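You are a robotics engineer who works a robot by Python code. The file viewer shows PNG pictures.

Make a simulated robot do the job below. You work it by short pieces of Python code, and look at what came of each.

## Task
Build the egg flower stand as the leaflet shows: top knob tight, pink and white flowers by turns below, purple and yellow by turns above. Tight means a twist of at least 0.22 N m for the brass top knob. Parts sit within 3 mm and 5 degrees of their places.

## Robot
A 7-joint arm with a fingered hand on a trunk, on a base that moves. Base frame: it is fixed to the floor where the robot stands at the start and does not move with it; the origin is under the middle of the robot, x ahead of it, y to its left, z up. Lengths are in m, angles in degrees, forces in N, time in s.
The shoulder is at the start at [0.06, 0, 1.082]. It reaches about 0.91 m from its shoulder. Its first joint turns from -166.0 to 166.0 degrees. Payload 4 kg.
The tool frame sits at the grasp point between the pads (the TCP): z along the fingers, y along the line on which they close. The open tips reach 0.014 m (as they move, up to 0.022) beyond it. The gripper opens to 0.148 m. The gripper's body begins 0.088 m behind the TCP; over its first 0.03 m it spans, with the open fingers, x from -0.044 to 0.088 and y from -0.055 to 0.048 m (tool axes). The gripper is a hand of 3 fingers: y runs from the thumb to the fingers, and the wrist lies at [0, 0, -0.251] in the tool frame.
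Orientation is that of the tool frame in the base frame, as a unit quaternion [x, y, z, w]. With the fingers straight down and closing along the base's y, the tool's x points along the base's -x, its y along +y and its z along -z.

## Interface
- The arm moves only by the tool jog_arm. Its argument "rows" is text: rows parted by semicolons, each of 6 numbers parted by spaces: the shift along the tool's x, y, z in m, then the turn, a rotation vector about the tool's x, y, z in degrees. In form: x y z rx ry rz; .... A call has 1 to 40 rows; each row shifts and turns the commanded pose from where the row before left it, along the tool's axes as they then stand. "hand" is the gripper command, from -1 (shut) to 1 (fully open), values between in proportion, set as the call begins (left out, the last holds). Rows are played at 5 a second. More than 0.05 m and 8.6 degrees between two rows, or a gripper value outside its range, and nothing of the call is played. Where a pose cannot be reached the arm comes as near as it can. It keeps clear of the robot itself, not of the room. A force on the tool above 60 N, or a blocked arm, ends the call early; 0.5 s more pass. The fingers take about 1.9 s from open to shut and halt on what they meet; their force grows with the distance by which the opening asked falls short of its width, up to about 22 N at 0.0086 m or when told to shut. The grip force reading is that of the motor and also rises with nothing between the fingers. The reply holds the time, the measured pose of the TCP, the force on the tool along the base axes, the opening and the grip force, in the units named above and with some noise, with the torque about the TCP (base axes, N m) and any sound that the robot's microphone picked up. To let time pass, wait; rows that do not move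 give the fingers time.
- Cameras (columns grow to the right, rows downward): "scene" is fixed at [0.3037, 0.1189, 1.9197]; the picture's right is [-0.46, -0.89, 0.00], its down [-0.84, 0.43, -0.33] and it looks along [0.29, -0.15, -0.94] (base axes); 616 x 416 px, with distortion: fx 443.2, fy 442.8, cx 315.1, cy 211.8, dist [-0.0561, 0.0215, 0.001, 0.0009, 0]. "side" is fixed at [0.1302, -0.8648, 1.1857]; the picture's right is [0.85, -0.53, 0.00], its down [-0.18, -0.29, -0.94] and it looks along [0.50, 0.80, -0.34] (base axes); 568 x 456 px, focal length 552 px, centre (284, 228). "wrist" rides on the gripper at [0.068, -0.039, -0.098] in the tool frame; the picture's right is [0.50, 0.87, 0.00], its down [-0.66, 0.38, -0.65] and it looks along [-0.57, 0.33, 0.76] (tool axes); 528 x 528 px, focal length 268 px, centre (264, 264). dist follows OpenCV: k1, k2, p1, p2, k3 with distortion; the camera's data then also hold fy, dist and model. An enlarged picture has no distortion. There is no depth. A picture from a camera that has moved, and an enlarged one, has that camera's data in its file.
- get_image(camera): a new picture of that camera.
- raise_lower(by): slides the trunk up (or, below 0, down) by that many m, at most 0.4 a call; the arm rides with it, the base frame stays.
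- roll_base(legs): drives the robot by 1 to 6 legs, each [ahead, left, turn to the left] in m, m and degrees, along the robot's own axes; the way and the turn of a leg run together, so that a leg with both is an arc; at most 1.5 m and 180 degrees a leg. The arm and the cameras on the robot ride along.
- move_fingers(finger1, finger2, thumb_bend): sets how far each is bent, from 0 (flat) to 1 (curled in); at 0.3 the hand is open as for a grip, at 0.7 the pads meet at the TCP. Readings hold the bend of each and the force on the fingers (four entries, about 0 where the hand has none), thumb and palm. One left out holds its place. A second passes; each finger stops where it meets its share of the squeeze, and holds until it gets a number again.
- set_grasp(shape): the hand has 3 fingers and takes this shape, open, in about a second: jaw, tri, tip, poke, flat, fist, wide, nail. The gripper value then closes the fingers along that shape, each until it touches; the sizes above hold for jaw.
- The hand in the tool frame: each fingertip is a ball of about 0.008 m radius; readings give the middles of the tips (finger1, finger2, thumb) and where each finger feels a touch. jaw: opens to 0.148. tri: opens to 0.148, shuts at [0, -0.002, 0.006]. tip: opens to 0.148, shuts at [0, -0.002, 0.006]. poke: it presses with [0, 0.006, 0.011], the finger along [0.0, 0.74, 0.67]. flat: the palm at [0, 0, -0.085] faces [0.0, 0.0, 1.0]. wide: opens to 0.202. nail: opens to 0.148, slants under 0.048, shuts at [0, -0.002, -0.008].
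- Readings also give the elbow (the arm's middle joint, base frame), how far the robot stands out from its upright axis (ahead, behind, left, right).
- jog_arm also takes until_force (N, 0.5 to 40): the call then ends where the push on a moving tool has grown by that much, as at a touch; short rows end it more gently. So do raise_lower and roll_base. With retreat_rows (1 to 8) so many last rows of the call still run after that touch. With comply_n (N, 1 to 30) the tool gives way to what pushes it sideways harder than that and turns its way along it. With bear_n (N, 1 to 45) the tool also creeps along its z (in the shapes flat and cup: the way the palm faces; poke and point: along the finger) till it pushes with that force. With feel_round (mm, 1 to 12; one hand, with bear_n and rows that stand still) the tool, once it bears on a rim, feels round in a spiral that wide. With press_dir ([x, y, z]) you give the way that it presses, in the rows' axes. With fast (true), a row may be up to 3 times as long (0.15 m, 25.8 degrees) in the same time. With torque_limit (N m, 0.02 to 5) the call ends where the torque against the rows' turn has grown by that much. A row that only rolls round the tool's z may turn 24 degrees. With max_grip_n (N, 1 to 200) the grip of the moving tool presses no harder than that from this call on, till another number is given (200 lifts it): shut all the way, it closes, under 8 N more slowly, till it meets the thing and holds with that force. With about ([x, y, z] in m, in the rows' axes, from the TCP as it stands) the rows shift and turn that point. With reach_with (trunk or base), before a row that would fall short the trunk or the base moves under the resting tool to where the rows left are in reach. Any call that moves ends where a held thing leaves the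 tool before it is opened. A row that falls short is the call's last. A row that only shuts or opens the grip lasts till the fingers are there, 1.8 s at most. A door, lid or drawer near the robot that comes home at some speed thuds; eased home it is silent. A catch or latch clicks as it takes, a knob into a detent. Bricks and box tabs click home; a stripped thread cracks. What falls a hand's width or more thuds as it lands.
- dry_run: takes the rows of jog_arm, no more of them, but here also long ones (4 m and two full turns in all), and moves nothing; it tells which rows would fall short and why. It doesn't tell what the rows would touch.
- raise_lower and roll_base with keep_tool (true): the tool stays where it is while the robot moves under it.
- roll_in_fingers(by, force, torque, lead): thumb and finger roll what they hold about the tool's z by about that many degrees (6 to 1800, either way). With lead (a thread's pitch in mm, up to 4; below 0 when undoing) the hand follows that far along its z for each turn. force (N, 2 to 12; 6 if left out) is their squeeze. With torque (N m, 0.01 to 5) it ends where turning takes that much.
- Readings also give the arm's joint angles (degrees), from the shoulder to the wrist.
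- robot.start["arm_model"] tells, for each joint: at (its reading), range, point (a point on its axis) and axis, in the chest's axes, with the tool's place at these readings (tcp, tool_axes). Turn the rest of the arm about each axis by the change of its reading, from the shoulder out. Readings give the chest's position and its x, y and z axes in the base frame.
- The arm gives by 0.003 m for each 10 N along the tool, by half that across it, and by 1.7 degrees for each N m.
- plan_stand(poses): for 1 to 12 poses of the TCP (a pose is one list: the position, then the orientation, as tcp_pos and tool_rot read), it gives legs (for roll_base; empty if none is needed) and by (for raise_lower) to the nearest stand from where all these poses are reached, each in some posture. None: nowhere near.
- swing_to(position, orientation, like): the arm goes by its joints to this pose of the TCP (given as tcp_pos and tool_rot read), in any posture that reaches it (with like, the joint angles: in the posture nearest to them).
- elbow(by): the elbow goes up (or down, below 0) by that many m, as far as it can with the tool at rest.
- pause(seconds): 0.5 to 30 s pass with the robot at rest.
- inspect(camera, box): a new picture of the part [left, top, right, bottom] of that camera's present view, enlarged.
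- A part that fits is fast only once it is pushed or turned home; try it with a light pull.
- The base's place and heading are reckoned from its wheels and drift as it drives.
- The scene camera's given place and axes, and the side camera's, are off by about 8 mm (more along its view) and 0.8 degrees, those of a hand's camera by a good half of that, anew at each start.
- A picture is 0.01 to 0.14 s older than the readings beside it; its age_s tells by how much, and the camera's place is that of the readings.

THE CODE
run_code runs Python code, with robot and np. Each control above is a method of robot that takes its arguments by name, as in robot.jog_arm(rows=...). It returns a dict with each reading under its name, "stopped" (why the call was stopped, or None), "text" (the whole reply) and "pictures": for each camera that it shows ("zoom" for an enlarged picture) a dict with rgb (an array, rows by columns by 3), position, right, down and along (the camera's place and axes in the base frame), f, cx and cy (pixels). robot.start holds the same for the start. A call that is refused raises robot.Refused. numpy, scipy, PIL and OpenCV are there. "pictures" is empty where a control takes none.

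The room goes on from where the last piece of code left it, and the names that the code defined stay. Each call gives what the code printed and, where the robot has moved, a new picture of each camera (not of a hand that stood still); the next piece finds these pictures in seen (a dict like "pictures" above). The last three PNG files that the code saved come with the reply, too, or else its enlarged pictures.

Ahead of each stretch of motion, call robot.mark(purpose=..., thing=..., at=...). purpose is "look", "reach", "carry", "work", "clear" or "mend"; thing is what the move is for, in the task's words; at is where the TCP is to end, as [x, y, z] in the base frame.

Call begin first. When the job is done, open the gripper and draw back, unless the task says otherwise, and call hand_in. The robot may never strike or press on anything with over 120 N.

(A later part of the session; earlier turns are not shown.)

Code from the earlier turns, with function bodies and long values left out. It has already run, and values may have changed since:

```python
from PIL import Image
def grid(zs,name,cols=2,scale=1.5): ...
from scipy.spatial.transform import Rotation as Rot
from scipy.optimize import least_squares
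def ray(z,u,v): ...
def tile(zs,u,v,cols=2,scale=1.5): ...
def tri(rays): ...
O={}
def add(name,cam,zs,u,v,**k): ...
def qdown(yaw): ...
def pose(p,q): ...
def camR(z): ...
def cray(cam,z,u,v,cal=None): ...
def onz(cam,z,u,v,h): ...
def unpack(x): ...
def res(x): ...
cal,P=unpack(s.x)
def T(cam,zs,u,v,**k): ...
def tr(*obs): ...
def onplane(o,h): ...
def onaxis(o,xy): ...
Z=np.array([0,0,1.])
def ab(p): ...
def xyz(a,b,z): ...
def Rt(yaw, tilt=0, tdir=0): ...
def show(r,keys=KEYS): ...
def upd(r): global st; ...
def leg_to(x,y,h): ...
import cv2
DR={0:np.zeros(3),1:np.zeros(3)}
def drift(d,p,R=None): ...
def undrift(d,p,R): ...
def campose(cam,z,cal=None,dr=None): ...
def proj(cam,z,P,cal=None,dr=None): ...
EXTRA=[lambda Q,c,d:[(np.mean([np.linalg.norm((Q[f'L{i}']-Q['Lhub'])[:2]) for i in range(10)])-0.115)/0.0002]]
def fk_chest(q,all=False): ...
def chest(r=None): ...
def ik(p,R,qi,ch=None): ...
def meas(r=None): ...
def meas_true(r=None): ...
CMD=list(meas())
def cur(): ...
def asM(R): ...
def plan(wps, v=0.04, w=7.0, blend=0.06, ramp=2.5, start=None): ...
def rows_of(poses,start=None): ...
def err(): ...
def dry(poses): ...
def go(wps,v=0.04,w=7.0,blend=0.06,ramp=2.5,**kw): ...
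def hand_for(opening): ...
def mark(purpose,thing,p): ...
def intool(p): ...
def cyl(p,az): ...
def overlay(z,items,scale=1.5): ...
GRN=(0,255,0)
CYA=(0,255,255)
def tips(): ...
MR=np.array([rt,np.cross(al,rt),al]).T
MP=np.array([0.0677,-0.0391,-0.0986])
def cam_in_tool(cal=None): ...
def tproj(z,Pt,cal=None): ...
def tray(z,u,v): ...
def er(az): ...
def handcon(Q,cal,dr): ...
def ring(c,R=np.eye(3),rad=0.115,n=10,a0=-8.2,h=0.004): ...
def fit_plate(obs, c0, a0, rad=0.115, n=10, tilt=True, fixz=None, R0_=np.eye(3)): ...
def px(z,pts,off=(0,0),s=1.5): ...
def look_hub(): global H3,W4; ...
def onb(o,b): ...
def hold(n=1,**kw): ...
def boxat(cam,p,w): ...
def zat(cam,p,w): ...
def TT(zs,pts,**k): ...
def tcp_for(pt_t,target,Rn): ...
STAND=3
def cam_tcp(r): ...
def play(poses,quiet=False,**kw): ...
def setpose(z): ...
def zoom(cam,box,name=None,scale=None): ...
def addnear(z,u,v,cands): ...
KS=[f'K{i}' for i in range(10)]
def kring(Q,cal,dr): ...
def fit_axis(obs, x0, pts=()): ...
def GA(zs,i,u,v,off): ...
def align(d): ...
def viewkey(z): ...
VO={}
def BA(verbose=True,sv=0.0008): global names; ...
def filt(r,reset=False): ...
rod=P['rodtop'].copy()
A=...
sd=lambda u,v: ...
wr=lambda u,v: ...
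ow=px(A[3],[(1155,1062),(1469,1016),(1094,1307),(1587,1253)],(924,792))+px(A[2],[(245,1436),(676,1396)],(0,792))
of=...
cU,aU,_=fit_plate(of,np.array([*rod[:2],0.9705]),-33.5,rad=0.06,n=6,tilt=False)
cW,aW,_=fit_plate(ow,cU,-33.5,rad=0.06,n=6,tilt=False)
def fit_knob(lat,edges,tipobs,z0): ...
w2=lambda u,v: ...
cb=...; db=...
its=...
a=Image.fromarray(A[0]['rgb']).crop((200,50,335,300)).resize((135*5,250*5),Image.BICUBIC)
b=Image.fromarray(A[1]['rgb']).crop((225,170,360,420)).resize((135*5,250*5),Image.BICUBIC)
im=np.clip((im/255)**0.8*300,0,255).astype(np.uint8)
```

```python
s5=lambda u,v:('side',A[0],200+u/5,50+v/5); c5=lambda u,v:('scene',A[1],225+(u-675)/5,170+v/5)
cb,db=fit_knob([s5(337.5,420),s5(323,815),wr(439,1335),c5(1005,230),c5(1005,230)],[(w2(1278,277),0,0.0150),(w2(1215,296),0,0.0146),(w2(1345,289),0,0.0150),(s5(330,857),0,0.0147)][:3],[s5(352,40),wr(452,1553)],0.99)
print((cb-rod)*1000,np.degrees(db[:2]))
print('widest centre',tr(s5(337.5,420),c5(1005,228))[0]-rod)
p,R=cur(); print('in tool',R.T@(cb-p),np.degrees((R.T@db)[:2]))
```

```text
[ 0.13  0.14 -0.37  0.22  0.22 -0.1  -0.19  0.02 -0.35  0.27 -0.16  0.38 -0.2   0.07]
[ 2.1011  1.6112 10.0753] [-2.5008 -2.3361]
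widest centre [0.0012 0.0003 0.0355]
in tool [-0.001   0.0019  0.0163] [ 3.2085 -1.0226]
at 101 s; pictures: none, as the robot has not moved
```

```python
def filt(r,reset=False):
    global ACT
    p1,R1=meas(r); p2,R2=cam_tcp(r)
    p=(p1+p2)/2; R=Rot.from_matrix([R1,R2]).mean().as_matrix()
    K=1 if reset else 0.75
    e=(p-CMD[0])*1000; w=Rot.from_matrix(R@CMD[1].T).as_rotvec()
    full=reset and 'now the measured' in str(r['stopped'])
    CMD[0]=CMD[0]+K*(p-CMD[0]); CMD[1]=Rot.from_rotvec((1 if full else 0.25)*w).as_matrix()@CMD[1]
    ACT=R
    return e,np.degrees(w)
ACT=CMD[1]
def setpose(z):
    R=ACT@MR; z['position']=CMD[0]+ACT@MP; z['right'],z['down'],z['along']=R.T; z['_R']=R
cb=rod+np.array([0.0016,0.0009,0.0095]); db=np.array([-0.01,-0.01,1.]); db/=np.linalg.norm(db)
p,R=cur(); bot_t=R.T@(cb-p); Rn=align(db)@R
mark('work','brass top knob',[*rod[:2],0.988])
ps=plan([(tcp_for(bot_t,[*rod[:2],0.986],Rn),Rn),(tcp_for(bot_t,[*rod[:2],0.969],Rn),Rn)],v=0.0025,w=1,blend=0.002,ramp=1)
r=play(ps,until_force=4)
print('bottom at',cur()[0]+cur()[1]@bot_t, r['text'])
A=[zoom('side',[325,95,420,171]),zoom('wrist',[190,150,350,310])]
grid(A,'a.png')
```

```text
stopped: stopped in row 10: the force on the tool changed by as much as was asked; the commanded pose now lies on the row's line, as far along as the tool got | time: 103.1 | tcp_pos: [0.8464, -0.027, 0.9903] | tool_rot: [-0.172, 0.985, -0.001, -0.007] | ft_force: [-0.1, 0.5, -1.3] | wrist_torque: [0.04, -0.04, 0.01] | opening: 0.0273 | finger_force: 10.3 | bend: [0.63, 0.64, 0.63] | finger forces: [11.2, 8.5, 0.1, 0.0, 3.8, 0.1] | joint angles: [13.0, 32.1, 38.0, 106.0, -25.1, 51.3, -93.3]
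   track err mm/deg [ 1.84 -0.38  4.14] [ 0.02  0.04 -0.02] {"joints allow a turn about the tool's z of": [340.0, -110.0], 'stopped in row 10': "the force on the tool changed by as much as was asked; the commanded pose now lies on the row's line, as far along as the tool got"}
bottom at [ 0.8475 -0.0261  0.9731] time: 103.1
tcp_pos: [0.8464, -0.027, 0.9903]
tool_rot: [-0.172, 0.985, -0.001, -0.007]
ft_force: [-0.1, 0.5, -1.3]
wrist_torque: [0.04, -0.04, 0.01]
opening: 0.0273
finger_force: 10.3
shape: tip
bend: [0.63, 0.64, 0.63]
finger forces: [11.2, 8.5, 0.1, 0.0, 3.8, 0.1]
fingertips: [[0.018, 0.0108, 0.0048], [-0.0166, 0.0098, 0.0053], [-0.0003, -0.0189, 0.005]]
touch: [[0.013, 0.0073, 0.0046], [-0.0115, 0.0074, 0.0052], [0.0015, -0.0132, 0.0046]]
joint angles: [13.0, 32.1, 38.0, 106.0, -25.1, 51.3, -93.3]
elbow: [0.5867, -0.0874, 1.4232]
joints allow a turn about the tool's z of: [340.0, -110.0]
trunk travel left (down, up): [-0.586, 0.004]
robot x, y, heading: [0.3477, 0.0266, -20.3]
stands out: [0.545, 0.33, 0.313, 0.306]
chest position: [0.3473, 0.0277, 1.1504]
chest axes: [[0.9366, -0.3504, -0.0001], [0.3504, 0.9366, -0.0001], [0.0002, 0.0001, 1.0]]
stopped in row 10: the force on the tool changed by as much as was asked; the commanded pose now lies on the row's line, as far along as the tool got
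at 103 s; pictures: scene, wrist, side, a.png
```

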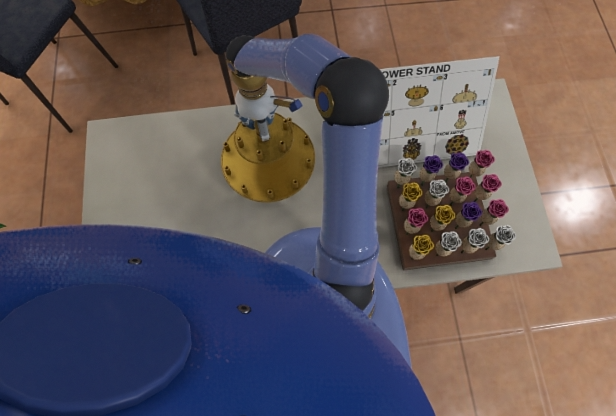

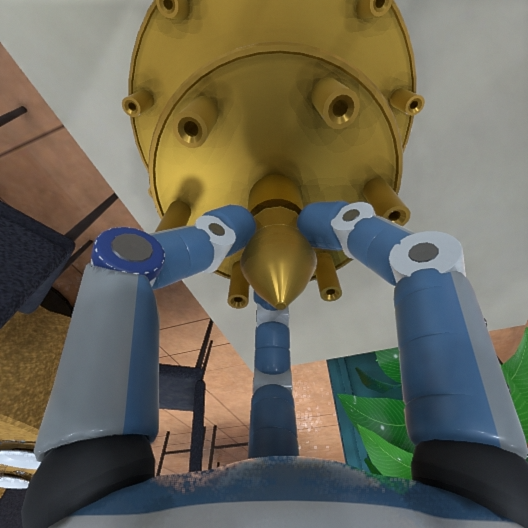

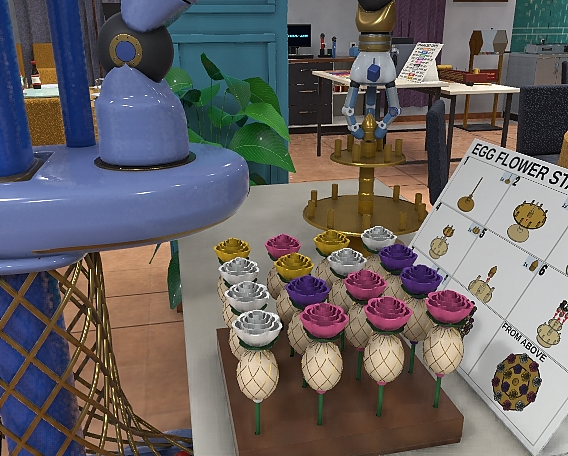

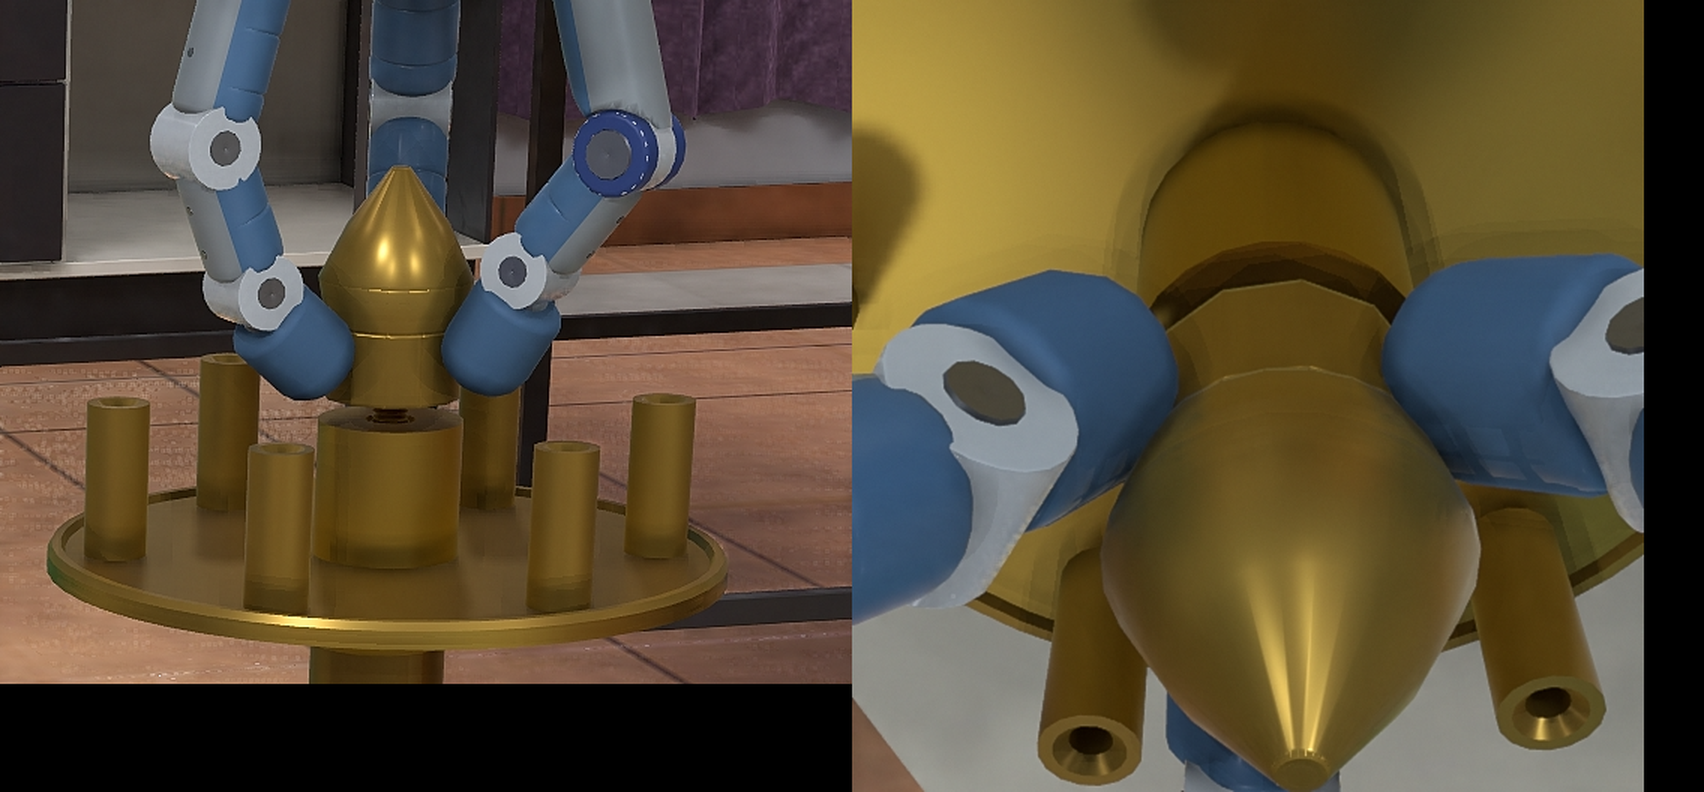

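```python
def resync(r):
    p1,R1=meas(r); p2,R2=cam_tcp(r); CMD[0]=(p1+p2)/2; CMD[1]=Rot.from_matrix([R1,R2]).mean().as_matrix()
    global ACT; ACT=CMD[1]
def twist(degs,**kw):
    r=upd(robot.jog_arm(rows='; '.join(f'0 0 0 0 0 {d}' for d in degs),**kw)); resync(r); show(r)
    print({k:v for k,v in r.items() if k not in robot.start and k not in ('touch','pictures')}); return r
def look_knob(name='a.png'):
    global A
    A=[zoom('side',[325,95,420,171]),zoom('wrist',[190,150,350,310])]; grid(A,name)
r=twist([8,16]+[24]*9+[16,8],about=[0.001,0.0013,0.005],bear_n=3,torque_limit=0.15)
look_knob()
```

```text
stopped: None | time: 106.2 | tcp_pos: [0.8458, -0.0249, 0.988] | tool_rot: [0.849, -0.529, -0.005, 0.003] | ft_force: [0.6, 0.1, 0.8] | wrist_torque: [0.02, -0.03, 0.06] | opening: 0.0263 | finger_force: 9.4 | bend: [0.64, 0.64, 0.63] | finger forces: [11.1, 8.2, 0.0, 0.0, 4.8, 0.0] | joint angles: [-34.7, 28.6, -22.7, 106.4, 14.2, 48.4, 138.2]
{"joints allow a turn about the tool's z of": [70.0, -360.0]}
at 106 s; pictures: scene, wrist, side, a.png
```

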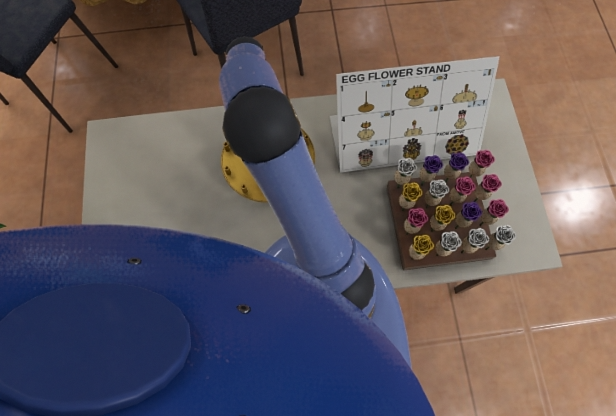

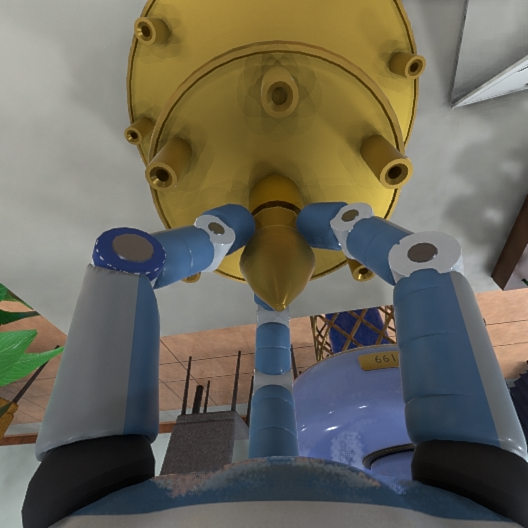

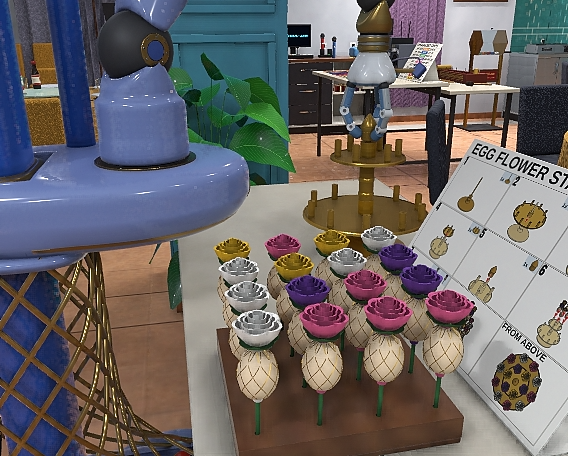

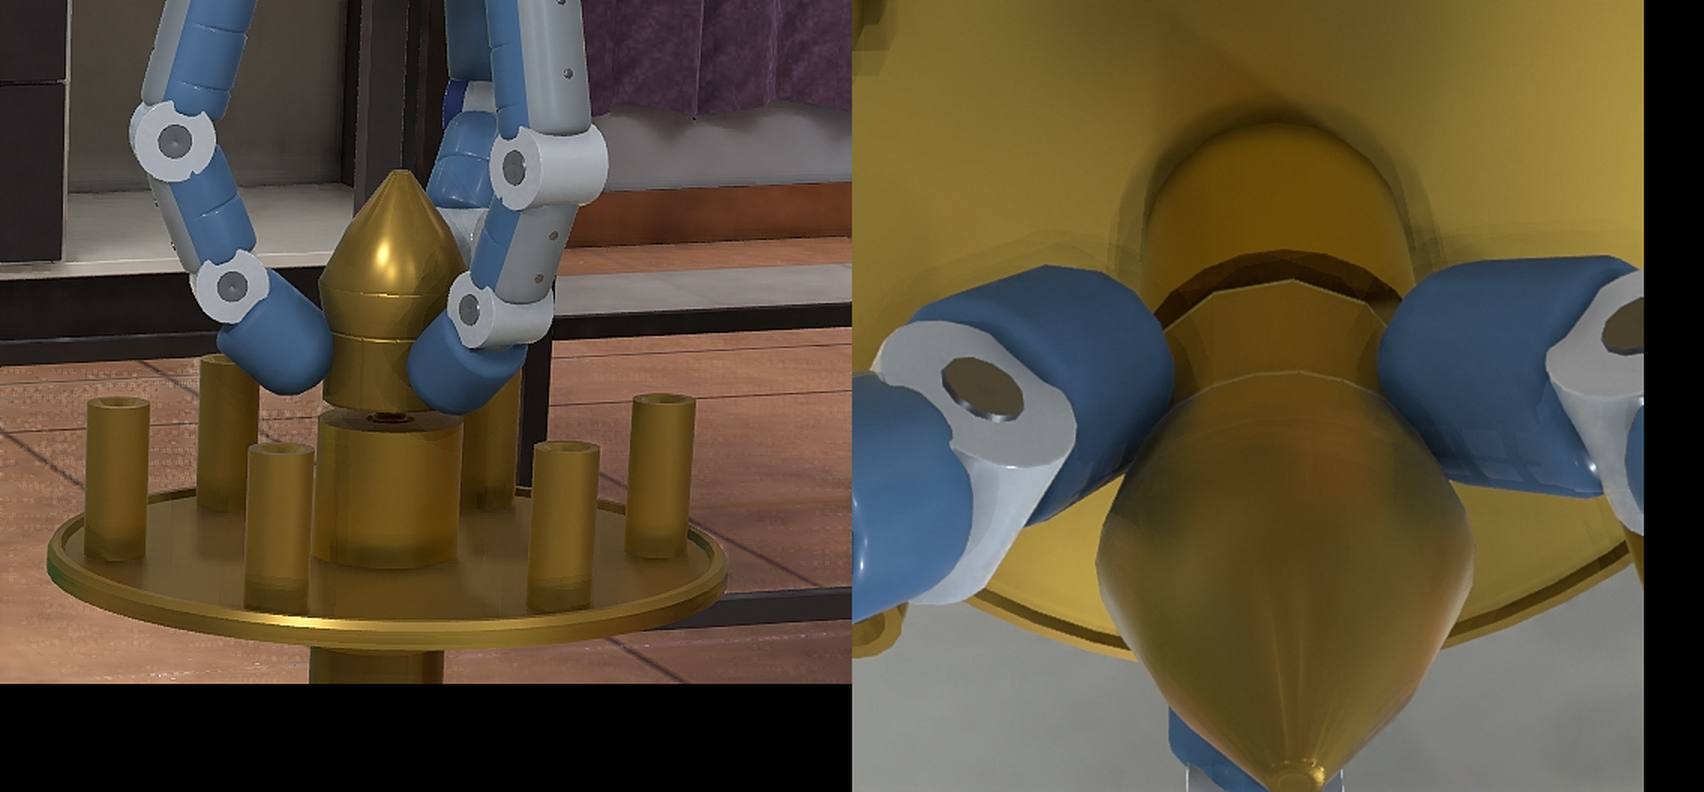

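```python
from scipy import ndimage as ndi
def grads(z,sig=1.0):
    key=('g',sig)
    if key not in z:
        im=np.log(z['rgb'].astype(float)+25)
        z[key]=np.stack([np.stack([ndi.gaussian_filter(im[...,c],sig,order=o) for c in range(3)],-1) for o in ((0,1),(1,0))],0)
    return z[key]
def edge_score(z,uv,nrm,shifts,sig=1.0,cap=0.06):
    G=grads(z,sig); pts=uv[None]+shifts[:,None]-0.5
    co=[pts[...,1].ravel(),pts[...,0].ravel()]
    s=0
    for c in range(3):
        gx=ndi.map_coordinates(G[0,...,c],co,order=1).reshape(pts.shape[:2]); gy=ndi.map_coordinates(G[1,...,c],co,order=1).reshape(pts.shape[:2])
        s=s+(gx*nrm[:,0]+gy*nrm[:,1])**2
    return np.tanh(np.sqrt(s/3)/cap).mean(1)
def circle_pts(z,circs,n=48):
    U=[];N=[];t=np.linspace(0,2*np.pi,n,endpoint=False)
    for c,r in circs:
        pts=c+r*np.stack([np.cos(t),np.sin(t),0*t],1); uv=proj(z['cam'],z,pts); d=np.roll(uv,-1,0)-np.roll(uv,1,0); d/=np.linalg.norm(d,axis=1)[:,None]
        U.append(uv);N.append(np.stack([d[:,1],-d[:,0]],1))
    return np.vstack(U),np.vstack(N)
def refine(z,circs,c,rng=0.004,cap=0.04):
    o,R=campose(z['cam'],z); k=z['f']/((c-o)@R[:,2]); m=max(3,int(rng*k))
    uv,nr=circle_pts(z,circs); st_=max(1,m//16)
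    g=np.arange(-m,m+1,st_); sh=np.stack(np.meshgrid(g,g),-1).reshape(-1,2).astype(float)
    sc=edge_score(z,uv,nr,sh,sig=max(1.0,st_*0.7),cap=cap/max(1.0,st_*0.7)); b=sh[np.argmax(sc)]
    g=np.arange(-st_-1,st_+1.01,0.25); sh=b+np.stack(np.meshgrid(g,g),-1).reshape(-1,2)
    sc=edge_score(z,uv,nr,sh,cap=cap); b=sh[np.argmax(sc)]
    return proj(z['cam'],z,c)+b,sc.max()
def find_socket(cam,c,w=None,z=None,rng=0.004):
    z=z or zoom(cam,box_for(cam,c,w or {'wrist':88,'scene':102,'side':95}[cam]))
    uv,sc=refine(z,[(c,0.0065),(c,0.0047),(c-0.002*Z,0.0027)],c,rng)
    return z,uv,sc
FULL={'scene':robot.start['pictures']['scene'],'side':robot.start['pictures']['side']}
def uv_full(cam,p):
    if cam=='wrist':
        z=dict(f=268.4,cx=264.,cy=264.,stand=STAND); setpose(z); H=W_=528
    else: z=FULL[cam]; H,W_=z['rgb'].shape[:2]
    u,v=proj(cam,z,p)
    if cam=='scene':
        x,y=(u-z['cx'])/z['f'],(v-z['cy'])/z['f']; k=1-0.0561*(x*x+y*y)+0.0215*(x*x+y*y)**2; u,v=z['cx']+z['f']*x*k,z['cy']+z['f']*y*k
    return u,v,W_,H
def box_for(cam,p,w):
    u,v,W_,H=uv_full(cam,p); h=w*H/W_; l=np.clip(u-w/2,0,W_-w); t=np.clip(v-h/2,0,H-h)
    return [round(l),round(t),round(l+w),round(t+h)]
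def crop(z,uv,half,out=300,items=None):
    s=out/(2*half); M=np.array([[s,0,-(uv[0]-half)*s+0.5*s-0.5],[0,s,-(uv[1]-half)*s+0.5*s-0.5]])
    zz=dict(z); zz['rgb']=cv2.warpAffine(z['rgb'],M,(out,out),flags=cv2.INTER_CUBIC); zz['f']=z['f']*s; zz['cx']=(z['cx']-uv[0]+half)*s; zz['cy']=(z['cy']-uv[1]+half)*s
    return overlay(zz,items or [],scale=1)
U=np.array(ring(np.array([*rod[:2],0.9702]),rad=0.06,n=6,a0=-32.8))
tiles=[];offs=[]
for i,c in enumerate(list(U)+[P[k] for k in KS]):
    u,v,_,_=uv_full('wrist',c)
    if not(15<u<513 and 15<v<200): continue
    z,uv,sc=find_socket('wrist',c); q=onz('wrist',z,*uv,c[2]); print(i,np.round((q-c)*1000,2),round(sc,2))
    tiles.append(crop(z,uv,90,items=[('circ',q,0.0065,GRN),('circ',q,0.0047,GRN),('circ',q-0.002*Z,0.0027,GRN)]))
grid(tiles,'a.png',cols=4,scale=1); print(cur()[0]-rod)
```

```text
0 [ 1.1  -1.04  0.  ] 0.28
1 [ 1.38 -2.24  0.  ] 0.41
5 [ 1.61 -0.88  0.  ] 0.45
7 [ 1.54 -1.33  0.  ] 0.49
8 [ 1.95 -1.13  0.  ] 0.59
13 [-0.76  3.67  0.  ] 0.33
14 [ 1.8  -1.23  0.  ] 0.52
[0.0026 0.0008 0.0062]
at 106 s; pictures: a.png
```

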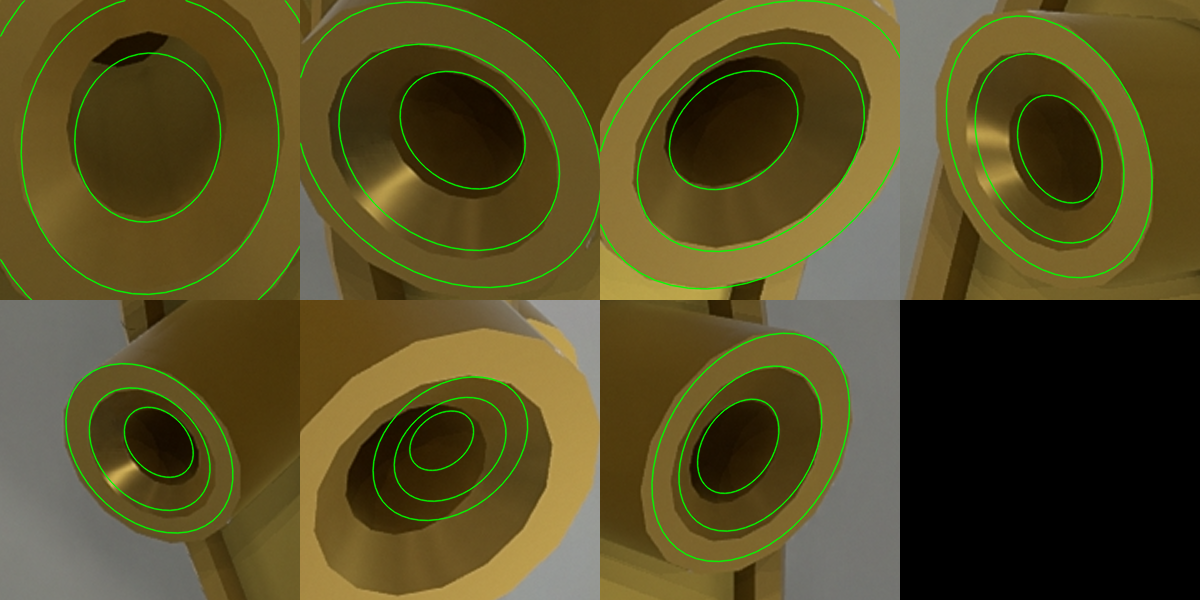

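```python
def find_socket(cam,c,w=None,z=None,rng=0.004):
    z=z or zoom(cam,box_for(cam,c,w or {'wrist':88,'scene':102,'side':95}[cam]))
    uv,sc=refine(z,[(c,0.0069),(c,0.00495),(c-0.002*Z,0.00297)],c,rng)
    return z,uv,sc
def sock_items(q): return [('circ',q,0.0069,GRN),('circ',q,0.00495,GRN),('circ',q-0.002*Z,0.00297,GRN)]
for i in range(6): P[f'U{i}']=U[i].copy()
US=[f'U{i}' for i in range(6)]
for o in of: addnear(*o,US)
A2=dict(ow[4][0]); A2['position']=ow[0][0]['position']
for o in ow[:4]: addnear(*o,US)
for o in ow[4:]: addnear(A2,o[1],o[2],US)
for o in px(ow[0][0],[(1008,1017),(1639,1015)],(924,792)): print(addnear(*o,KS))
tiles=[]
for k in ['U0','U1','U5','K1','K2','K8']:
    c=P[k]; z,uv,sc=find_socket('wrist',c); q=onz('wrist',z,*uv,c[2]); print(k,np.round((q-c)*1000,2),round(sc,2)); O[k].append(('wrist',z,*uv))
    tiles.append(crop(z,uv,130,items=sock_items(q)))
grid(tiles,'a.png',cols=3,scale=1)
def uring(Q,cal,dr):
    K=np.array([Q[k] for k in US]); c=K.mean(0); d=K-c; a=np.arctan2(d[:,1],d[:,0])-np.radians(60*np.arange(6)); a0=np.angle(np.exp(1j*a).sum())
    Mm=np.array([c+0.06*er(np.degrees(a0)+60*i) for i in range(6)])
    return list(((K-Mm)/[0.0002,0.0002,0.0003]).ravel())+list((c-Q['rodtop'])[:2]/0.0005)
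EXTRA.append(uring)
s=BA(); print(P['rodtop'],P['U0'],P['K0']); print(cur()[0]+VO[viewkey(z)][:3]-P['rodtop'])
```

```text
('K9', array([3.6, 3.2]))
('K5', array([-0.7,  1.6]))
U0 [ 1.44 -1.21  0.  ] 0.71
U1 [ 1.34 -1.85  0.  ] 0.87
U5 [ 2.01 -0.99  0.  ] 0.95
K1 [ 1.6  -0.91  0.  ] 0.92
K2 [ 1.57 -1.02  0.  ] 0.96
K8 [ 1.63 -0.88  0.  ] 0.96
rms 0.5226057499950199 max 2.8577395355407393
scene [-0.5698 -9.2608 -0.9119] [-0.064   0.533  -0.2881] sd [1.9683 2.0964 1.6147] [0.087  0.0889 0.1218]
side [-4.0123  2.8875  5.718 ] [ 0.1633 -0.1707  0.4341] sd [1.8648 1.7695 1.4024] [0.0566 0.1198 0.0592]
wrist [-3.6338  0.8185 -0.9001] [-0.2614 -0.2741 -0.458 ] sd [0.3147 0.9614 1.1438] [0.0553 0.0748 0.0753]
drift 1 [ 0.1178 -3.6565] 0.1557822338431507
drift 2 [ 0. -0.] -1.7874423167368383e-15
drift 3 [ 0.2477 -3.1687] 0.24261894710041934
[ 0.176 -0.272  1.213] [ 0.1 -0.  -0.2] [-0.13  0.06 -0.02]
[ 0.313 -0.085  1.282] [ 0.1 -0.4  0.2] [ 0.01 -0.02 -0.06]
[0.551 0.32  0.998] [0.1 0.2 0.1] [0.   0.02 0.03]
[0.554 0.321 0.909] [0.4 0.  0.1] [-0.   -0.01  0.01]
[0.725 0.469 0.932] [ 0.3  0.1 -2. ] [0.01 0.   0.03]
[0.783 0.028 1.018] [-0.2 -0.2 -0.7] [-0.02 -0.02  0.  ]
[0.785 0.024 1.161] [-0.7 -0.3  1.8] [-0.04  0.02 -0.  ]
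[ 0.796 -0.086  1.106] [ 1.1 -0.4 -0.3] [0.04 0.05 0.05]
[0.81  0.045 1.126] [-0.6  0.4 -0.1] [ 0.02  0.03 -0.03]
[0.865 0.277 0.881] [-0.1  0.3  0.3] [ 0.02 -0.18  0.01]
[ 0.913 -0.068  1.085] [-0.2  0.2  0.7] [-0.01  0.02 -0.01]
[ 0.8453 -0.0254  0.9809] [ 0.8959 -0.058   0.973 ] [ 0.9523 -0.0677  0.8538]
[0.002  0.0013 0.0074]
at 106 s; pictures: a.png
```

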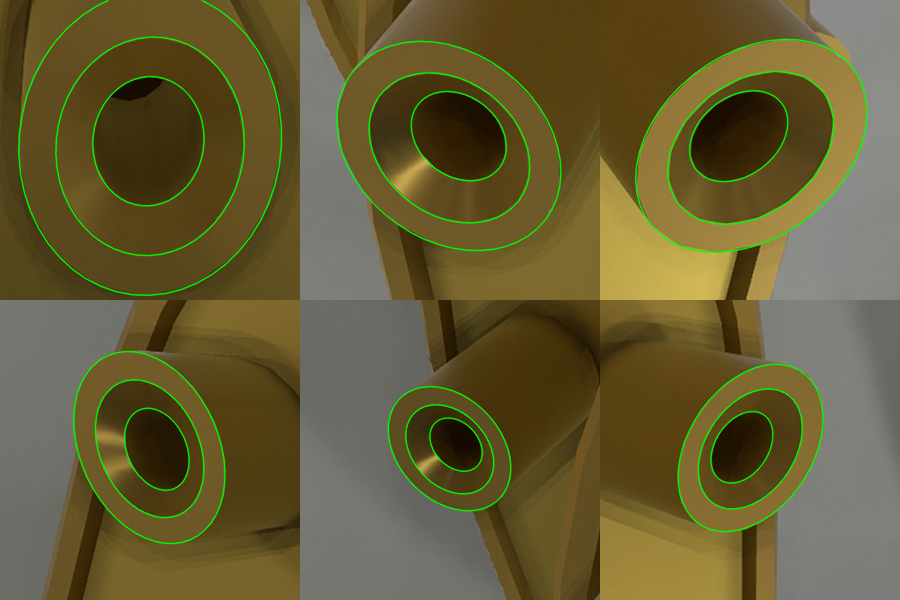

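```python
rod=P['rodtop'].copy()
def yaw_of(R): return np.degrees(np.arctan2(-R[0,1],R[1,1]))
def rewind(total,zt,off=np.zeros(3)):
    hold(1,hand=hand_for(0.040),quiet=True)
    p,R=cur(); Rn=Rt(yaw_of(R)+6).as_matrix()
    first=rows_of([undrift(DR[STAND],np.array([rod[0],rod[1],zt])-off,Rn)])
    rest=total-6; degs=[16]+[24]*int((rest-16-12)//24); degs+=[rest-sum(degs)] if rest-sum(degs)<=24 else [(rest-sum(degs))*0.65,(rest-sum(degs))*0.35]
    r=upd(robot.jog_arm(rows=first+'; '+'; '.join(f'0 0 0 0 0 {-d:.2f}' for d in degs))); resync(r); show(r); print(r["joints allow a turn about the tool's z of"], cur()[0]-rod)
rewind(330,0.9885,VO[viewkey(z)][:3])
r=hold(1,hand=-1,max_grip_n=10)
r=twist([8,16]+[24]*13+[16,8],bear_n=2,torque_limit=0.15)
look_knob()
```

```text
stopped: None | time: 111.1 | tcp_pos: [0.8439, -0.0258, 0.9898] | tool_rot: [-0.684, 0.729, -0.002, -0.002] | ft_force: [0.3, 0.7, 0.2] | wrist_torque: [-0.03, -0.02, 0.03] | opening: 0.0393 | finger_force: 0.0 | bend: [0.59, 0.59, 0.6] | finger forces: [0.0, 0.0, 0.0, 0.1, 0.0, 0.1] | joint angles: [23.0, 36.6, 52.1, 107.3, -35.9, 54.1, -150.9]
[360.0, -40.0] [-0.0002  0.0003  0.0085]
stopped: None | time: 112.5 | tcp_pos: [0.8433, -0.026, 0.9892] | tool_rot: [-0.682, 0.731, -0.002, -0.001] | ft_force: [1.2, -0.3, -0.1] | wrist_torque: [-0.02, -0.04, 0.02] | opening: 0.0252 | finger_force: 9.5 | bend: [0.64, 0.64, 0.63] | finger forces: [7.7, 8.0, 0.1, 0.0, 10.0, 0.0] | joint angles: [22.9, 36.7, 51.9, 107.4, -35.8, 53.9, -150.6]
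   track err mm/deg [-1.16 -0.5  -0.51] [ 0.01 -0.09 -0.33] {'mean force': [0.81, 0.12, 0.08], "joints allow a turn about the tool's z of": [360.0, -40.0]}
stopped: None | time: 116.4 | tcp_pos: [0.8438, -0.0261, 0.9886] | tool_rot: [-0.681, 0.733, 0.0, 0.002] | ft_force: [0.9, 2.4, 2.9] | wrist_torque: [0.02, -0.07, 0.06] | opening: 0.0242 | finger_force: 9.7 | bend: [0.65, 0.64, 0.64] | finger forces: [8.0, 9.6, 0.1, 0.0, 13.0, 0.0] | joint angles: [-41.3, 29.7, -31.5, 107.5, 20.4, 48.3, 163.1]
{"joints allow a turn about the tool's z of": [40.0, -360.0]}
at 116 s; pictures: scene, wrist, side, a.png
```

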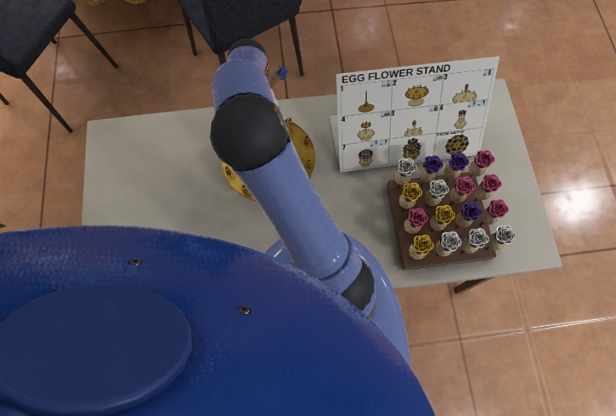

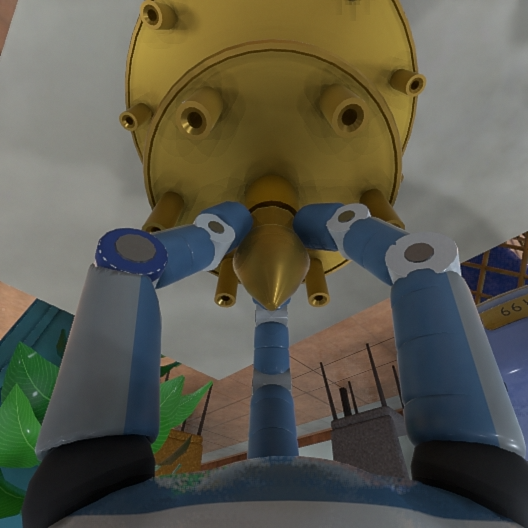

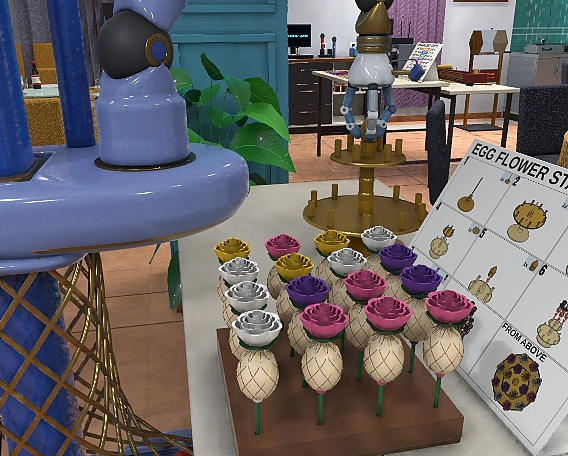

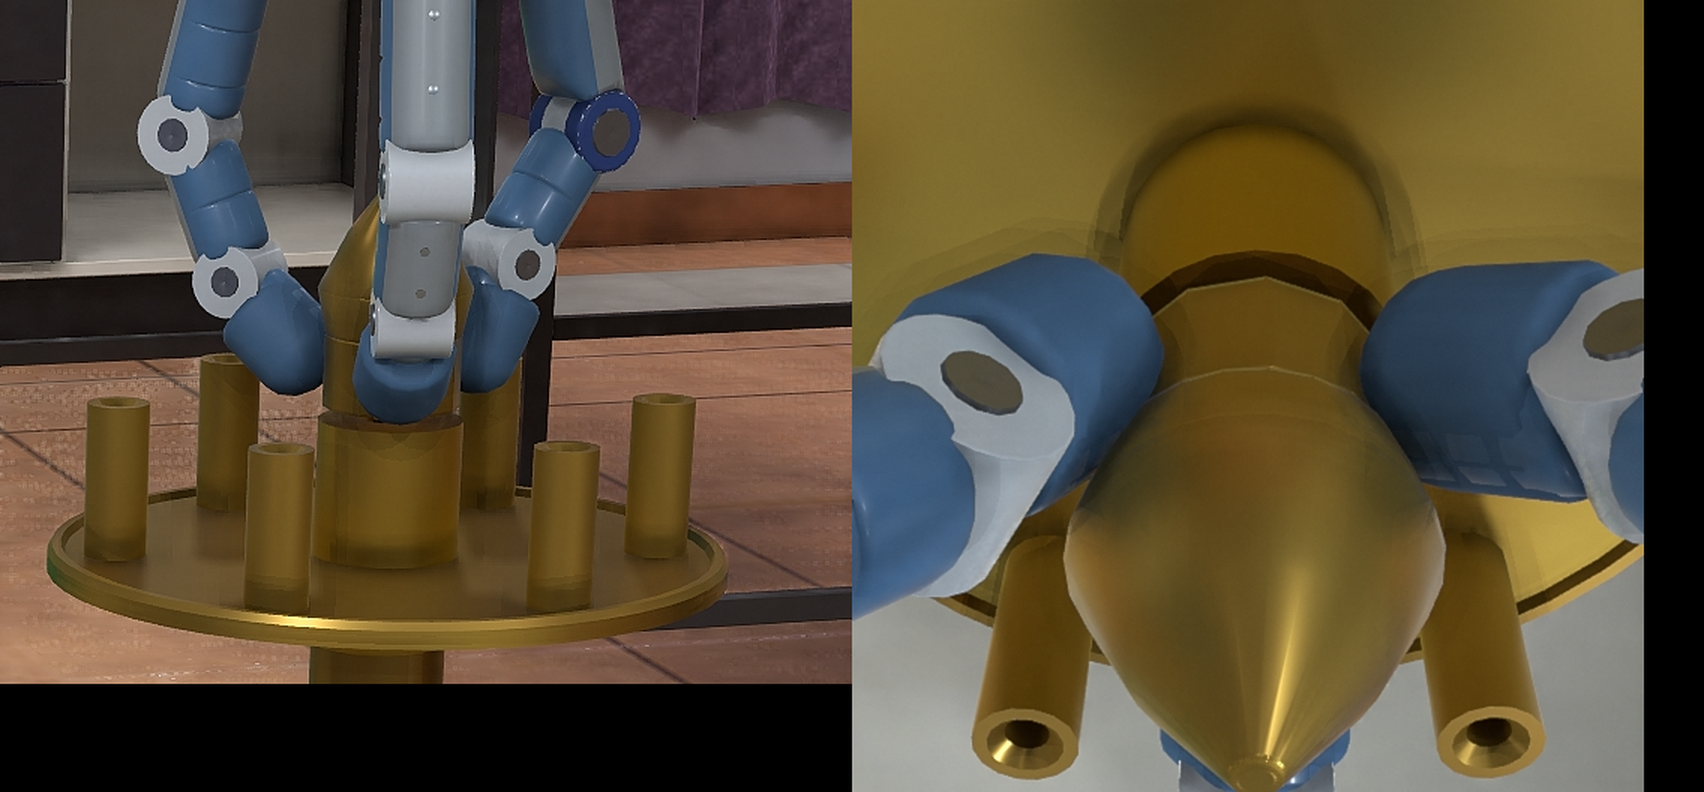

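```python
rewind(360,0.9882,np.array([-0.0002,-0.0005,0]))
r=hold(1,hand=-1,max_grip_n=10,quiet=True)
r=twist([8,16]+[24]*13+[16,8],bear_n=2,torque_limit=0.15)
look_knob()
```

```text
stopped: None | time: 121.3 | tcp_pos: [0.8444, -0.0239, 0.9879] | tool_rot: [-0.684, 0.73, -0.002, -0.002] | ft_force: [-0.9, -0.5, 0.5] | wrist_torque: [-0.01, -0.04, -0.01] | opening: 0.041 | finger_force: 0.1 | bend: [0.6, 0.59, 0.59] | finger forces: [0.0, 0.1, 0.0, 0.1, 0.0, 0.0] | joint angles: [21.2, 35.9, 49.6, 107.1, -34.2, 53.3, -152.4]
[360.0, -40.0] [0.0003 0.0011 0.0068]
stopped: None | time: 126.7 | tcp_pos: [0.8445, -0.0242, 0.9864] | tool_rot: [-0.679, 0.734, -0.001, 0.0] | ft_force: [-0.5, 1.4, 3.6] | wrist_torque: [0.01, 0.02, 0.05] | opening: 0.0258 | finger_force: 10.3 | bend: [0.64, 0.64, 0.63] | finger forces: [8.4, 8.5, 0.0, 0.0, 10.9, 0.0] | joint angles: [-43.2, 30.5, -33.7, 107.4, 21.9, 48.5, 162.3]
{"joints allow a turn about the tool's z of": [40.0, -360.0]}
at 127 s; pictures: scene, wrist, side, a.png
```

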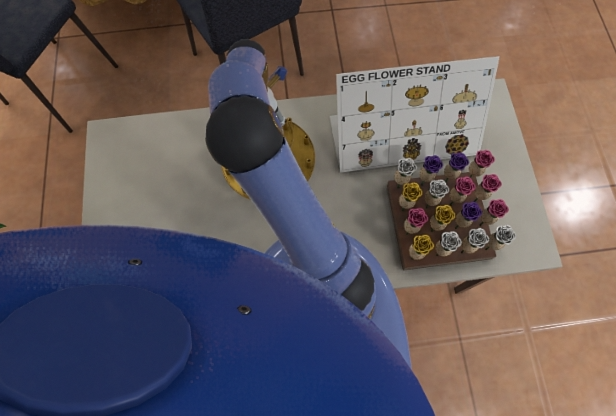

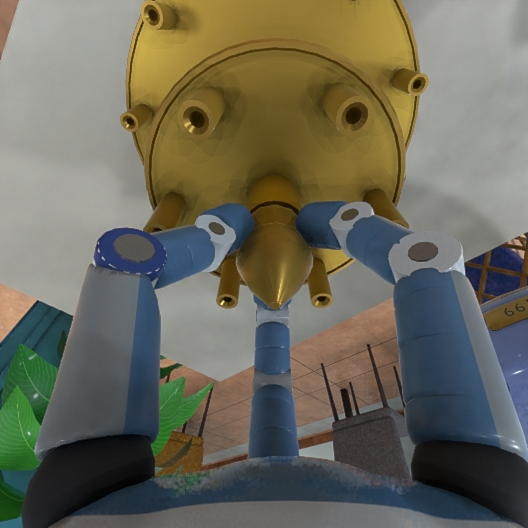

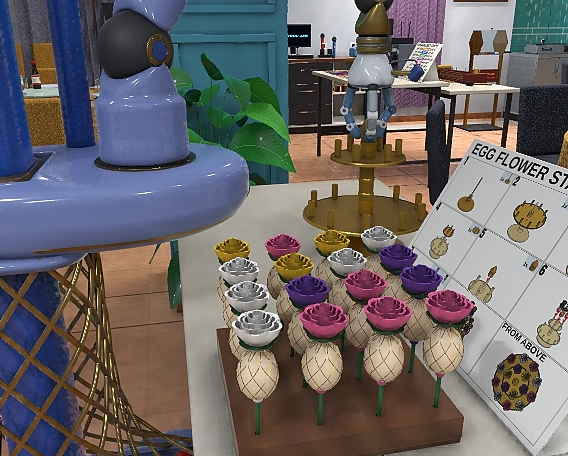

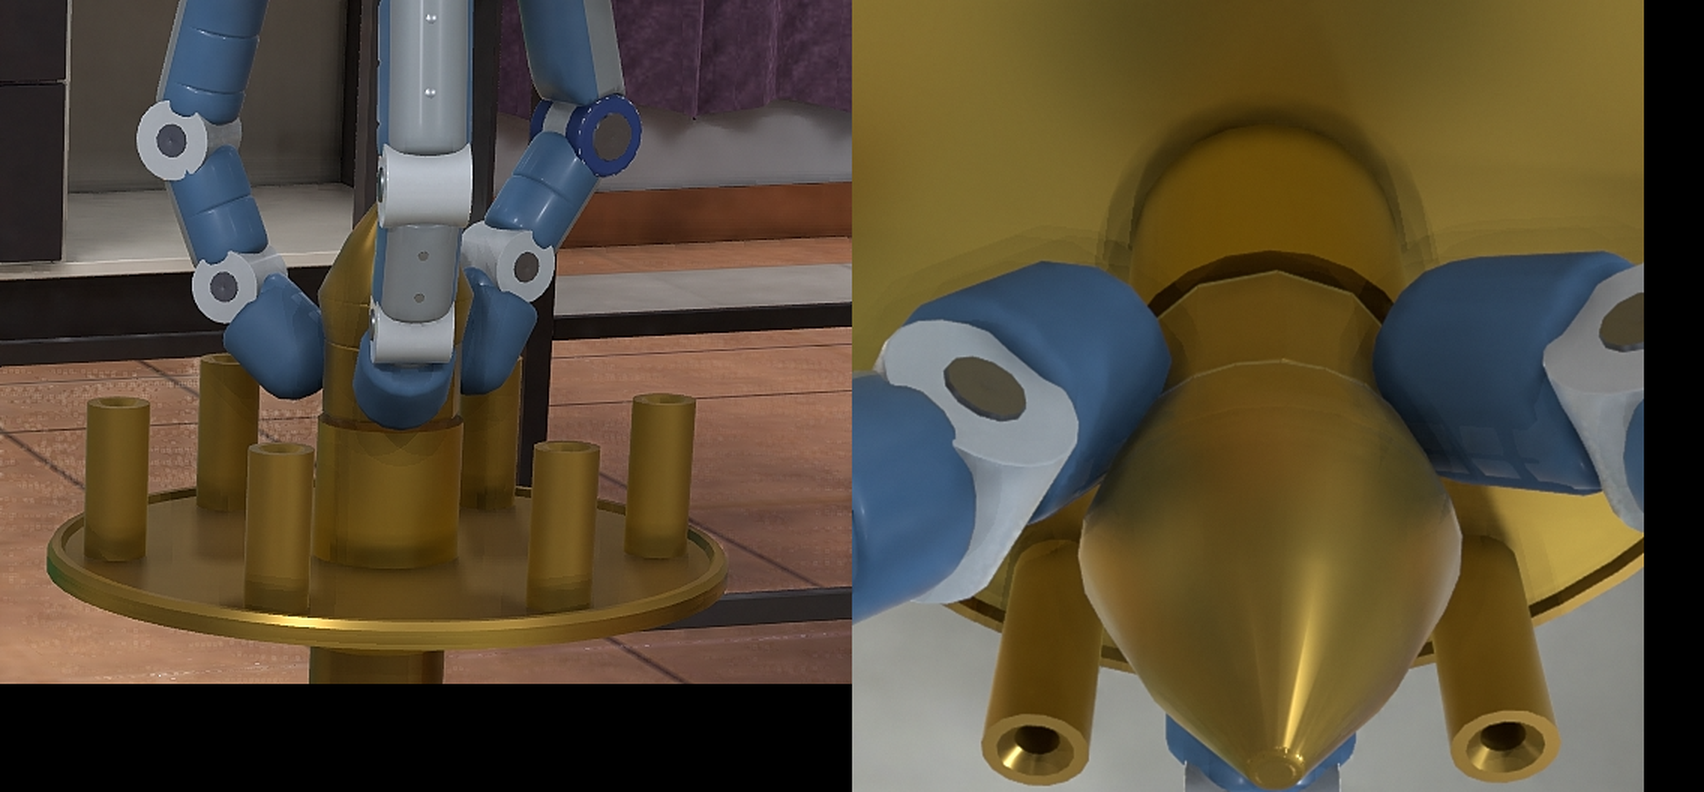

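```python
rewind(360,0.9878,np.array([-0.0001,-0.0005,0]))
r=hold(1,hand=-1,max_grip_n=16,quiet=True)
r=twist([8]+[14]*25,bear_n=2,torque_limit=0.13)
look_knob()
```

```text
stopped: None | time: 132.0 | tcp_pos: [0.8456, -0.0266, 0.9874] | tool_rot: [-0.685, 0.728, 0.004, -0.002] | ft_force: [-0.3, 0.5, -0.4] | wrist_torque: [-0.03, 0.01, -0.02] | opening: 0.0397 | finger_force: 0.1 | bend: [0.59, 0.59, 0.59] | finger forces: [0.1, 0.0, 0.0, 0.1, 0.0, 0.0] | joint angles: [20.5, 35.5, 48.2, 106.9, -32.7, 52.8, -153.9]
[360.0, -40.0] [ 0.0009 -0.0005  0.0062]
stopped: None | time: 138.9 | tcp_pos: [0.8438, -0.0251, 0.9854] | tool_rot: [-0.693, 0.721, 0.003, 0.0] | ft_force: [-0.6, 0.0, 2.5] | wrist_torque: [-0.02, -0.01, 0.02] | opening: 0.0247 | finger_force: 16.0 | bend: [0.65, 0.64, 0.63] | finger forces: [14.0, 14.9, 0.0, 0.0, 18.0, 0.0] | joint angles: [-43.4, 30.9, -34.4, 107.3, 22.8, 48.9, 159.2]
{"joints allow a turn about the tool's z of": [40.0, -360.0]}
at 139 s; pictures: scene, wrist, side, a.png
```

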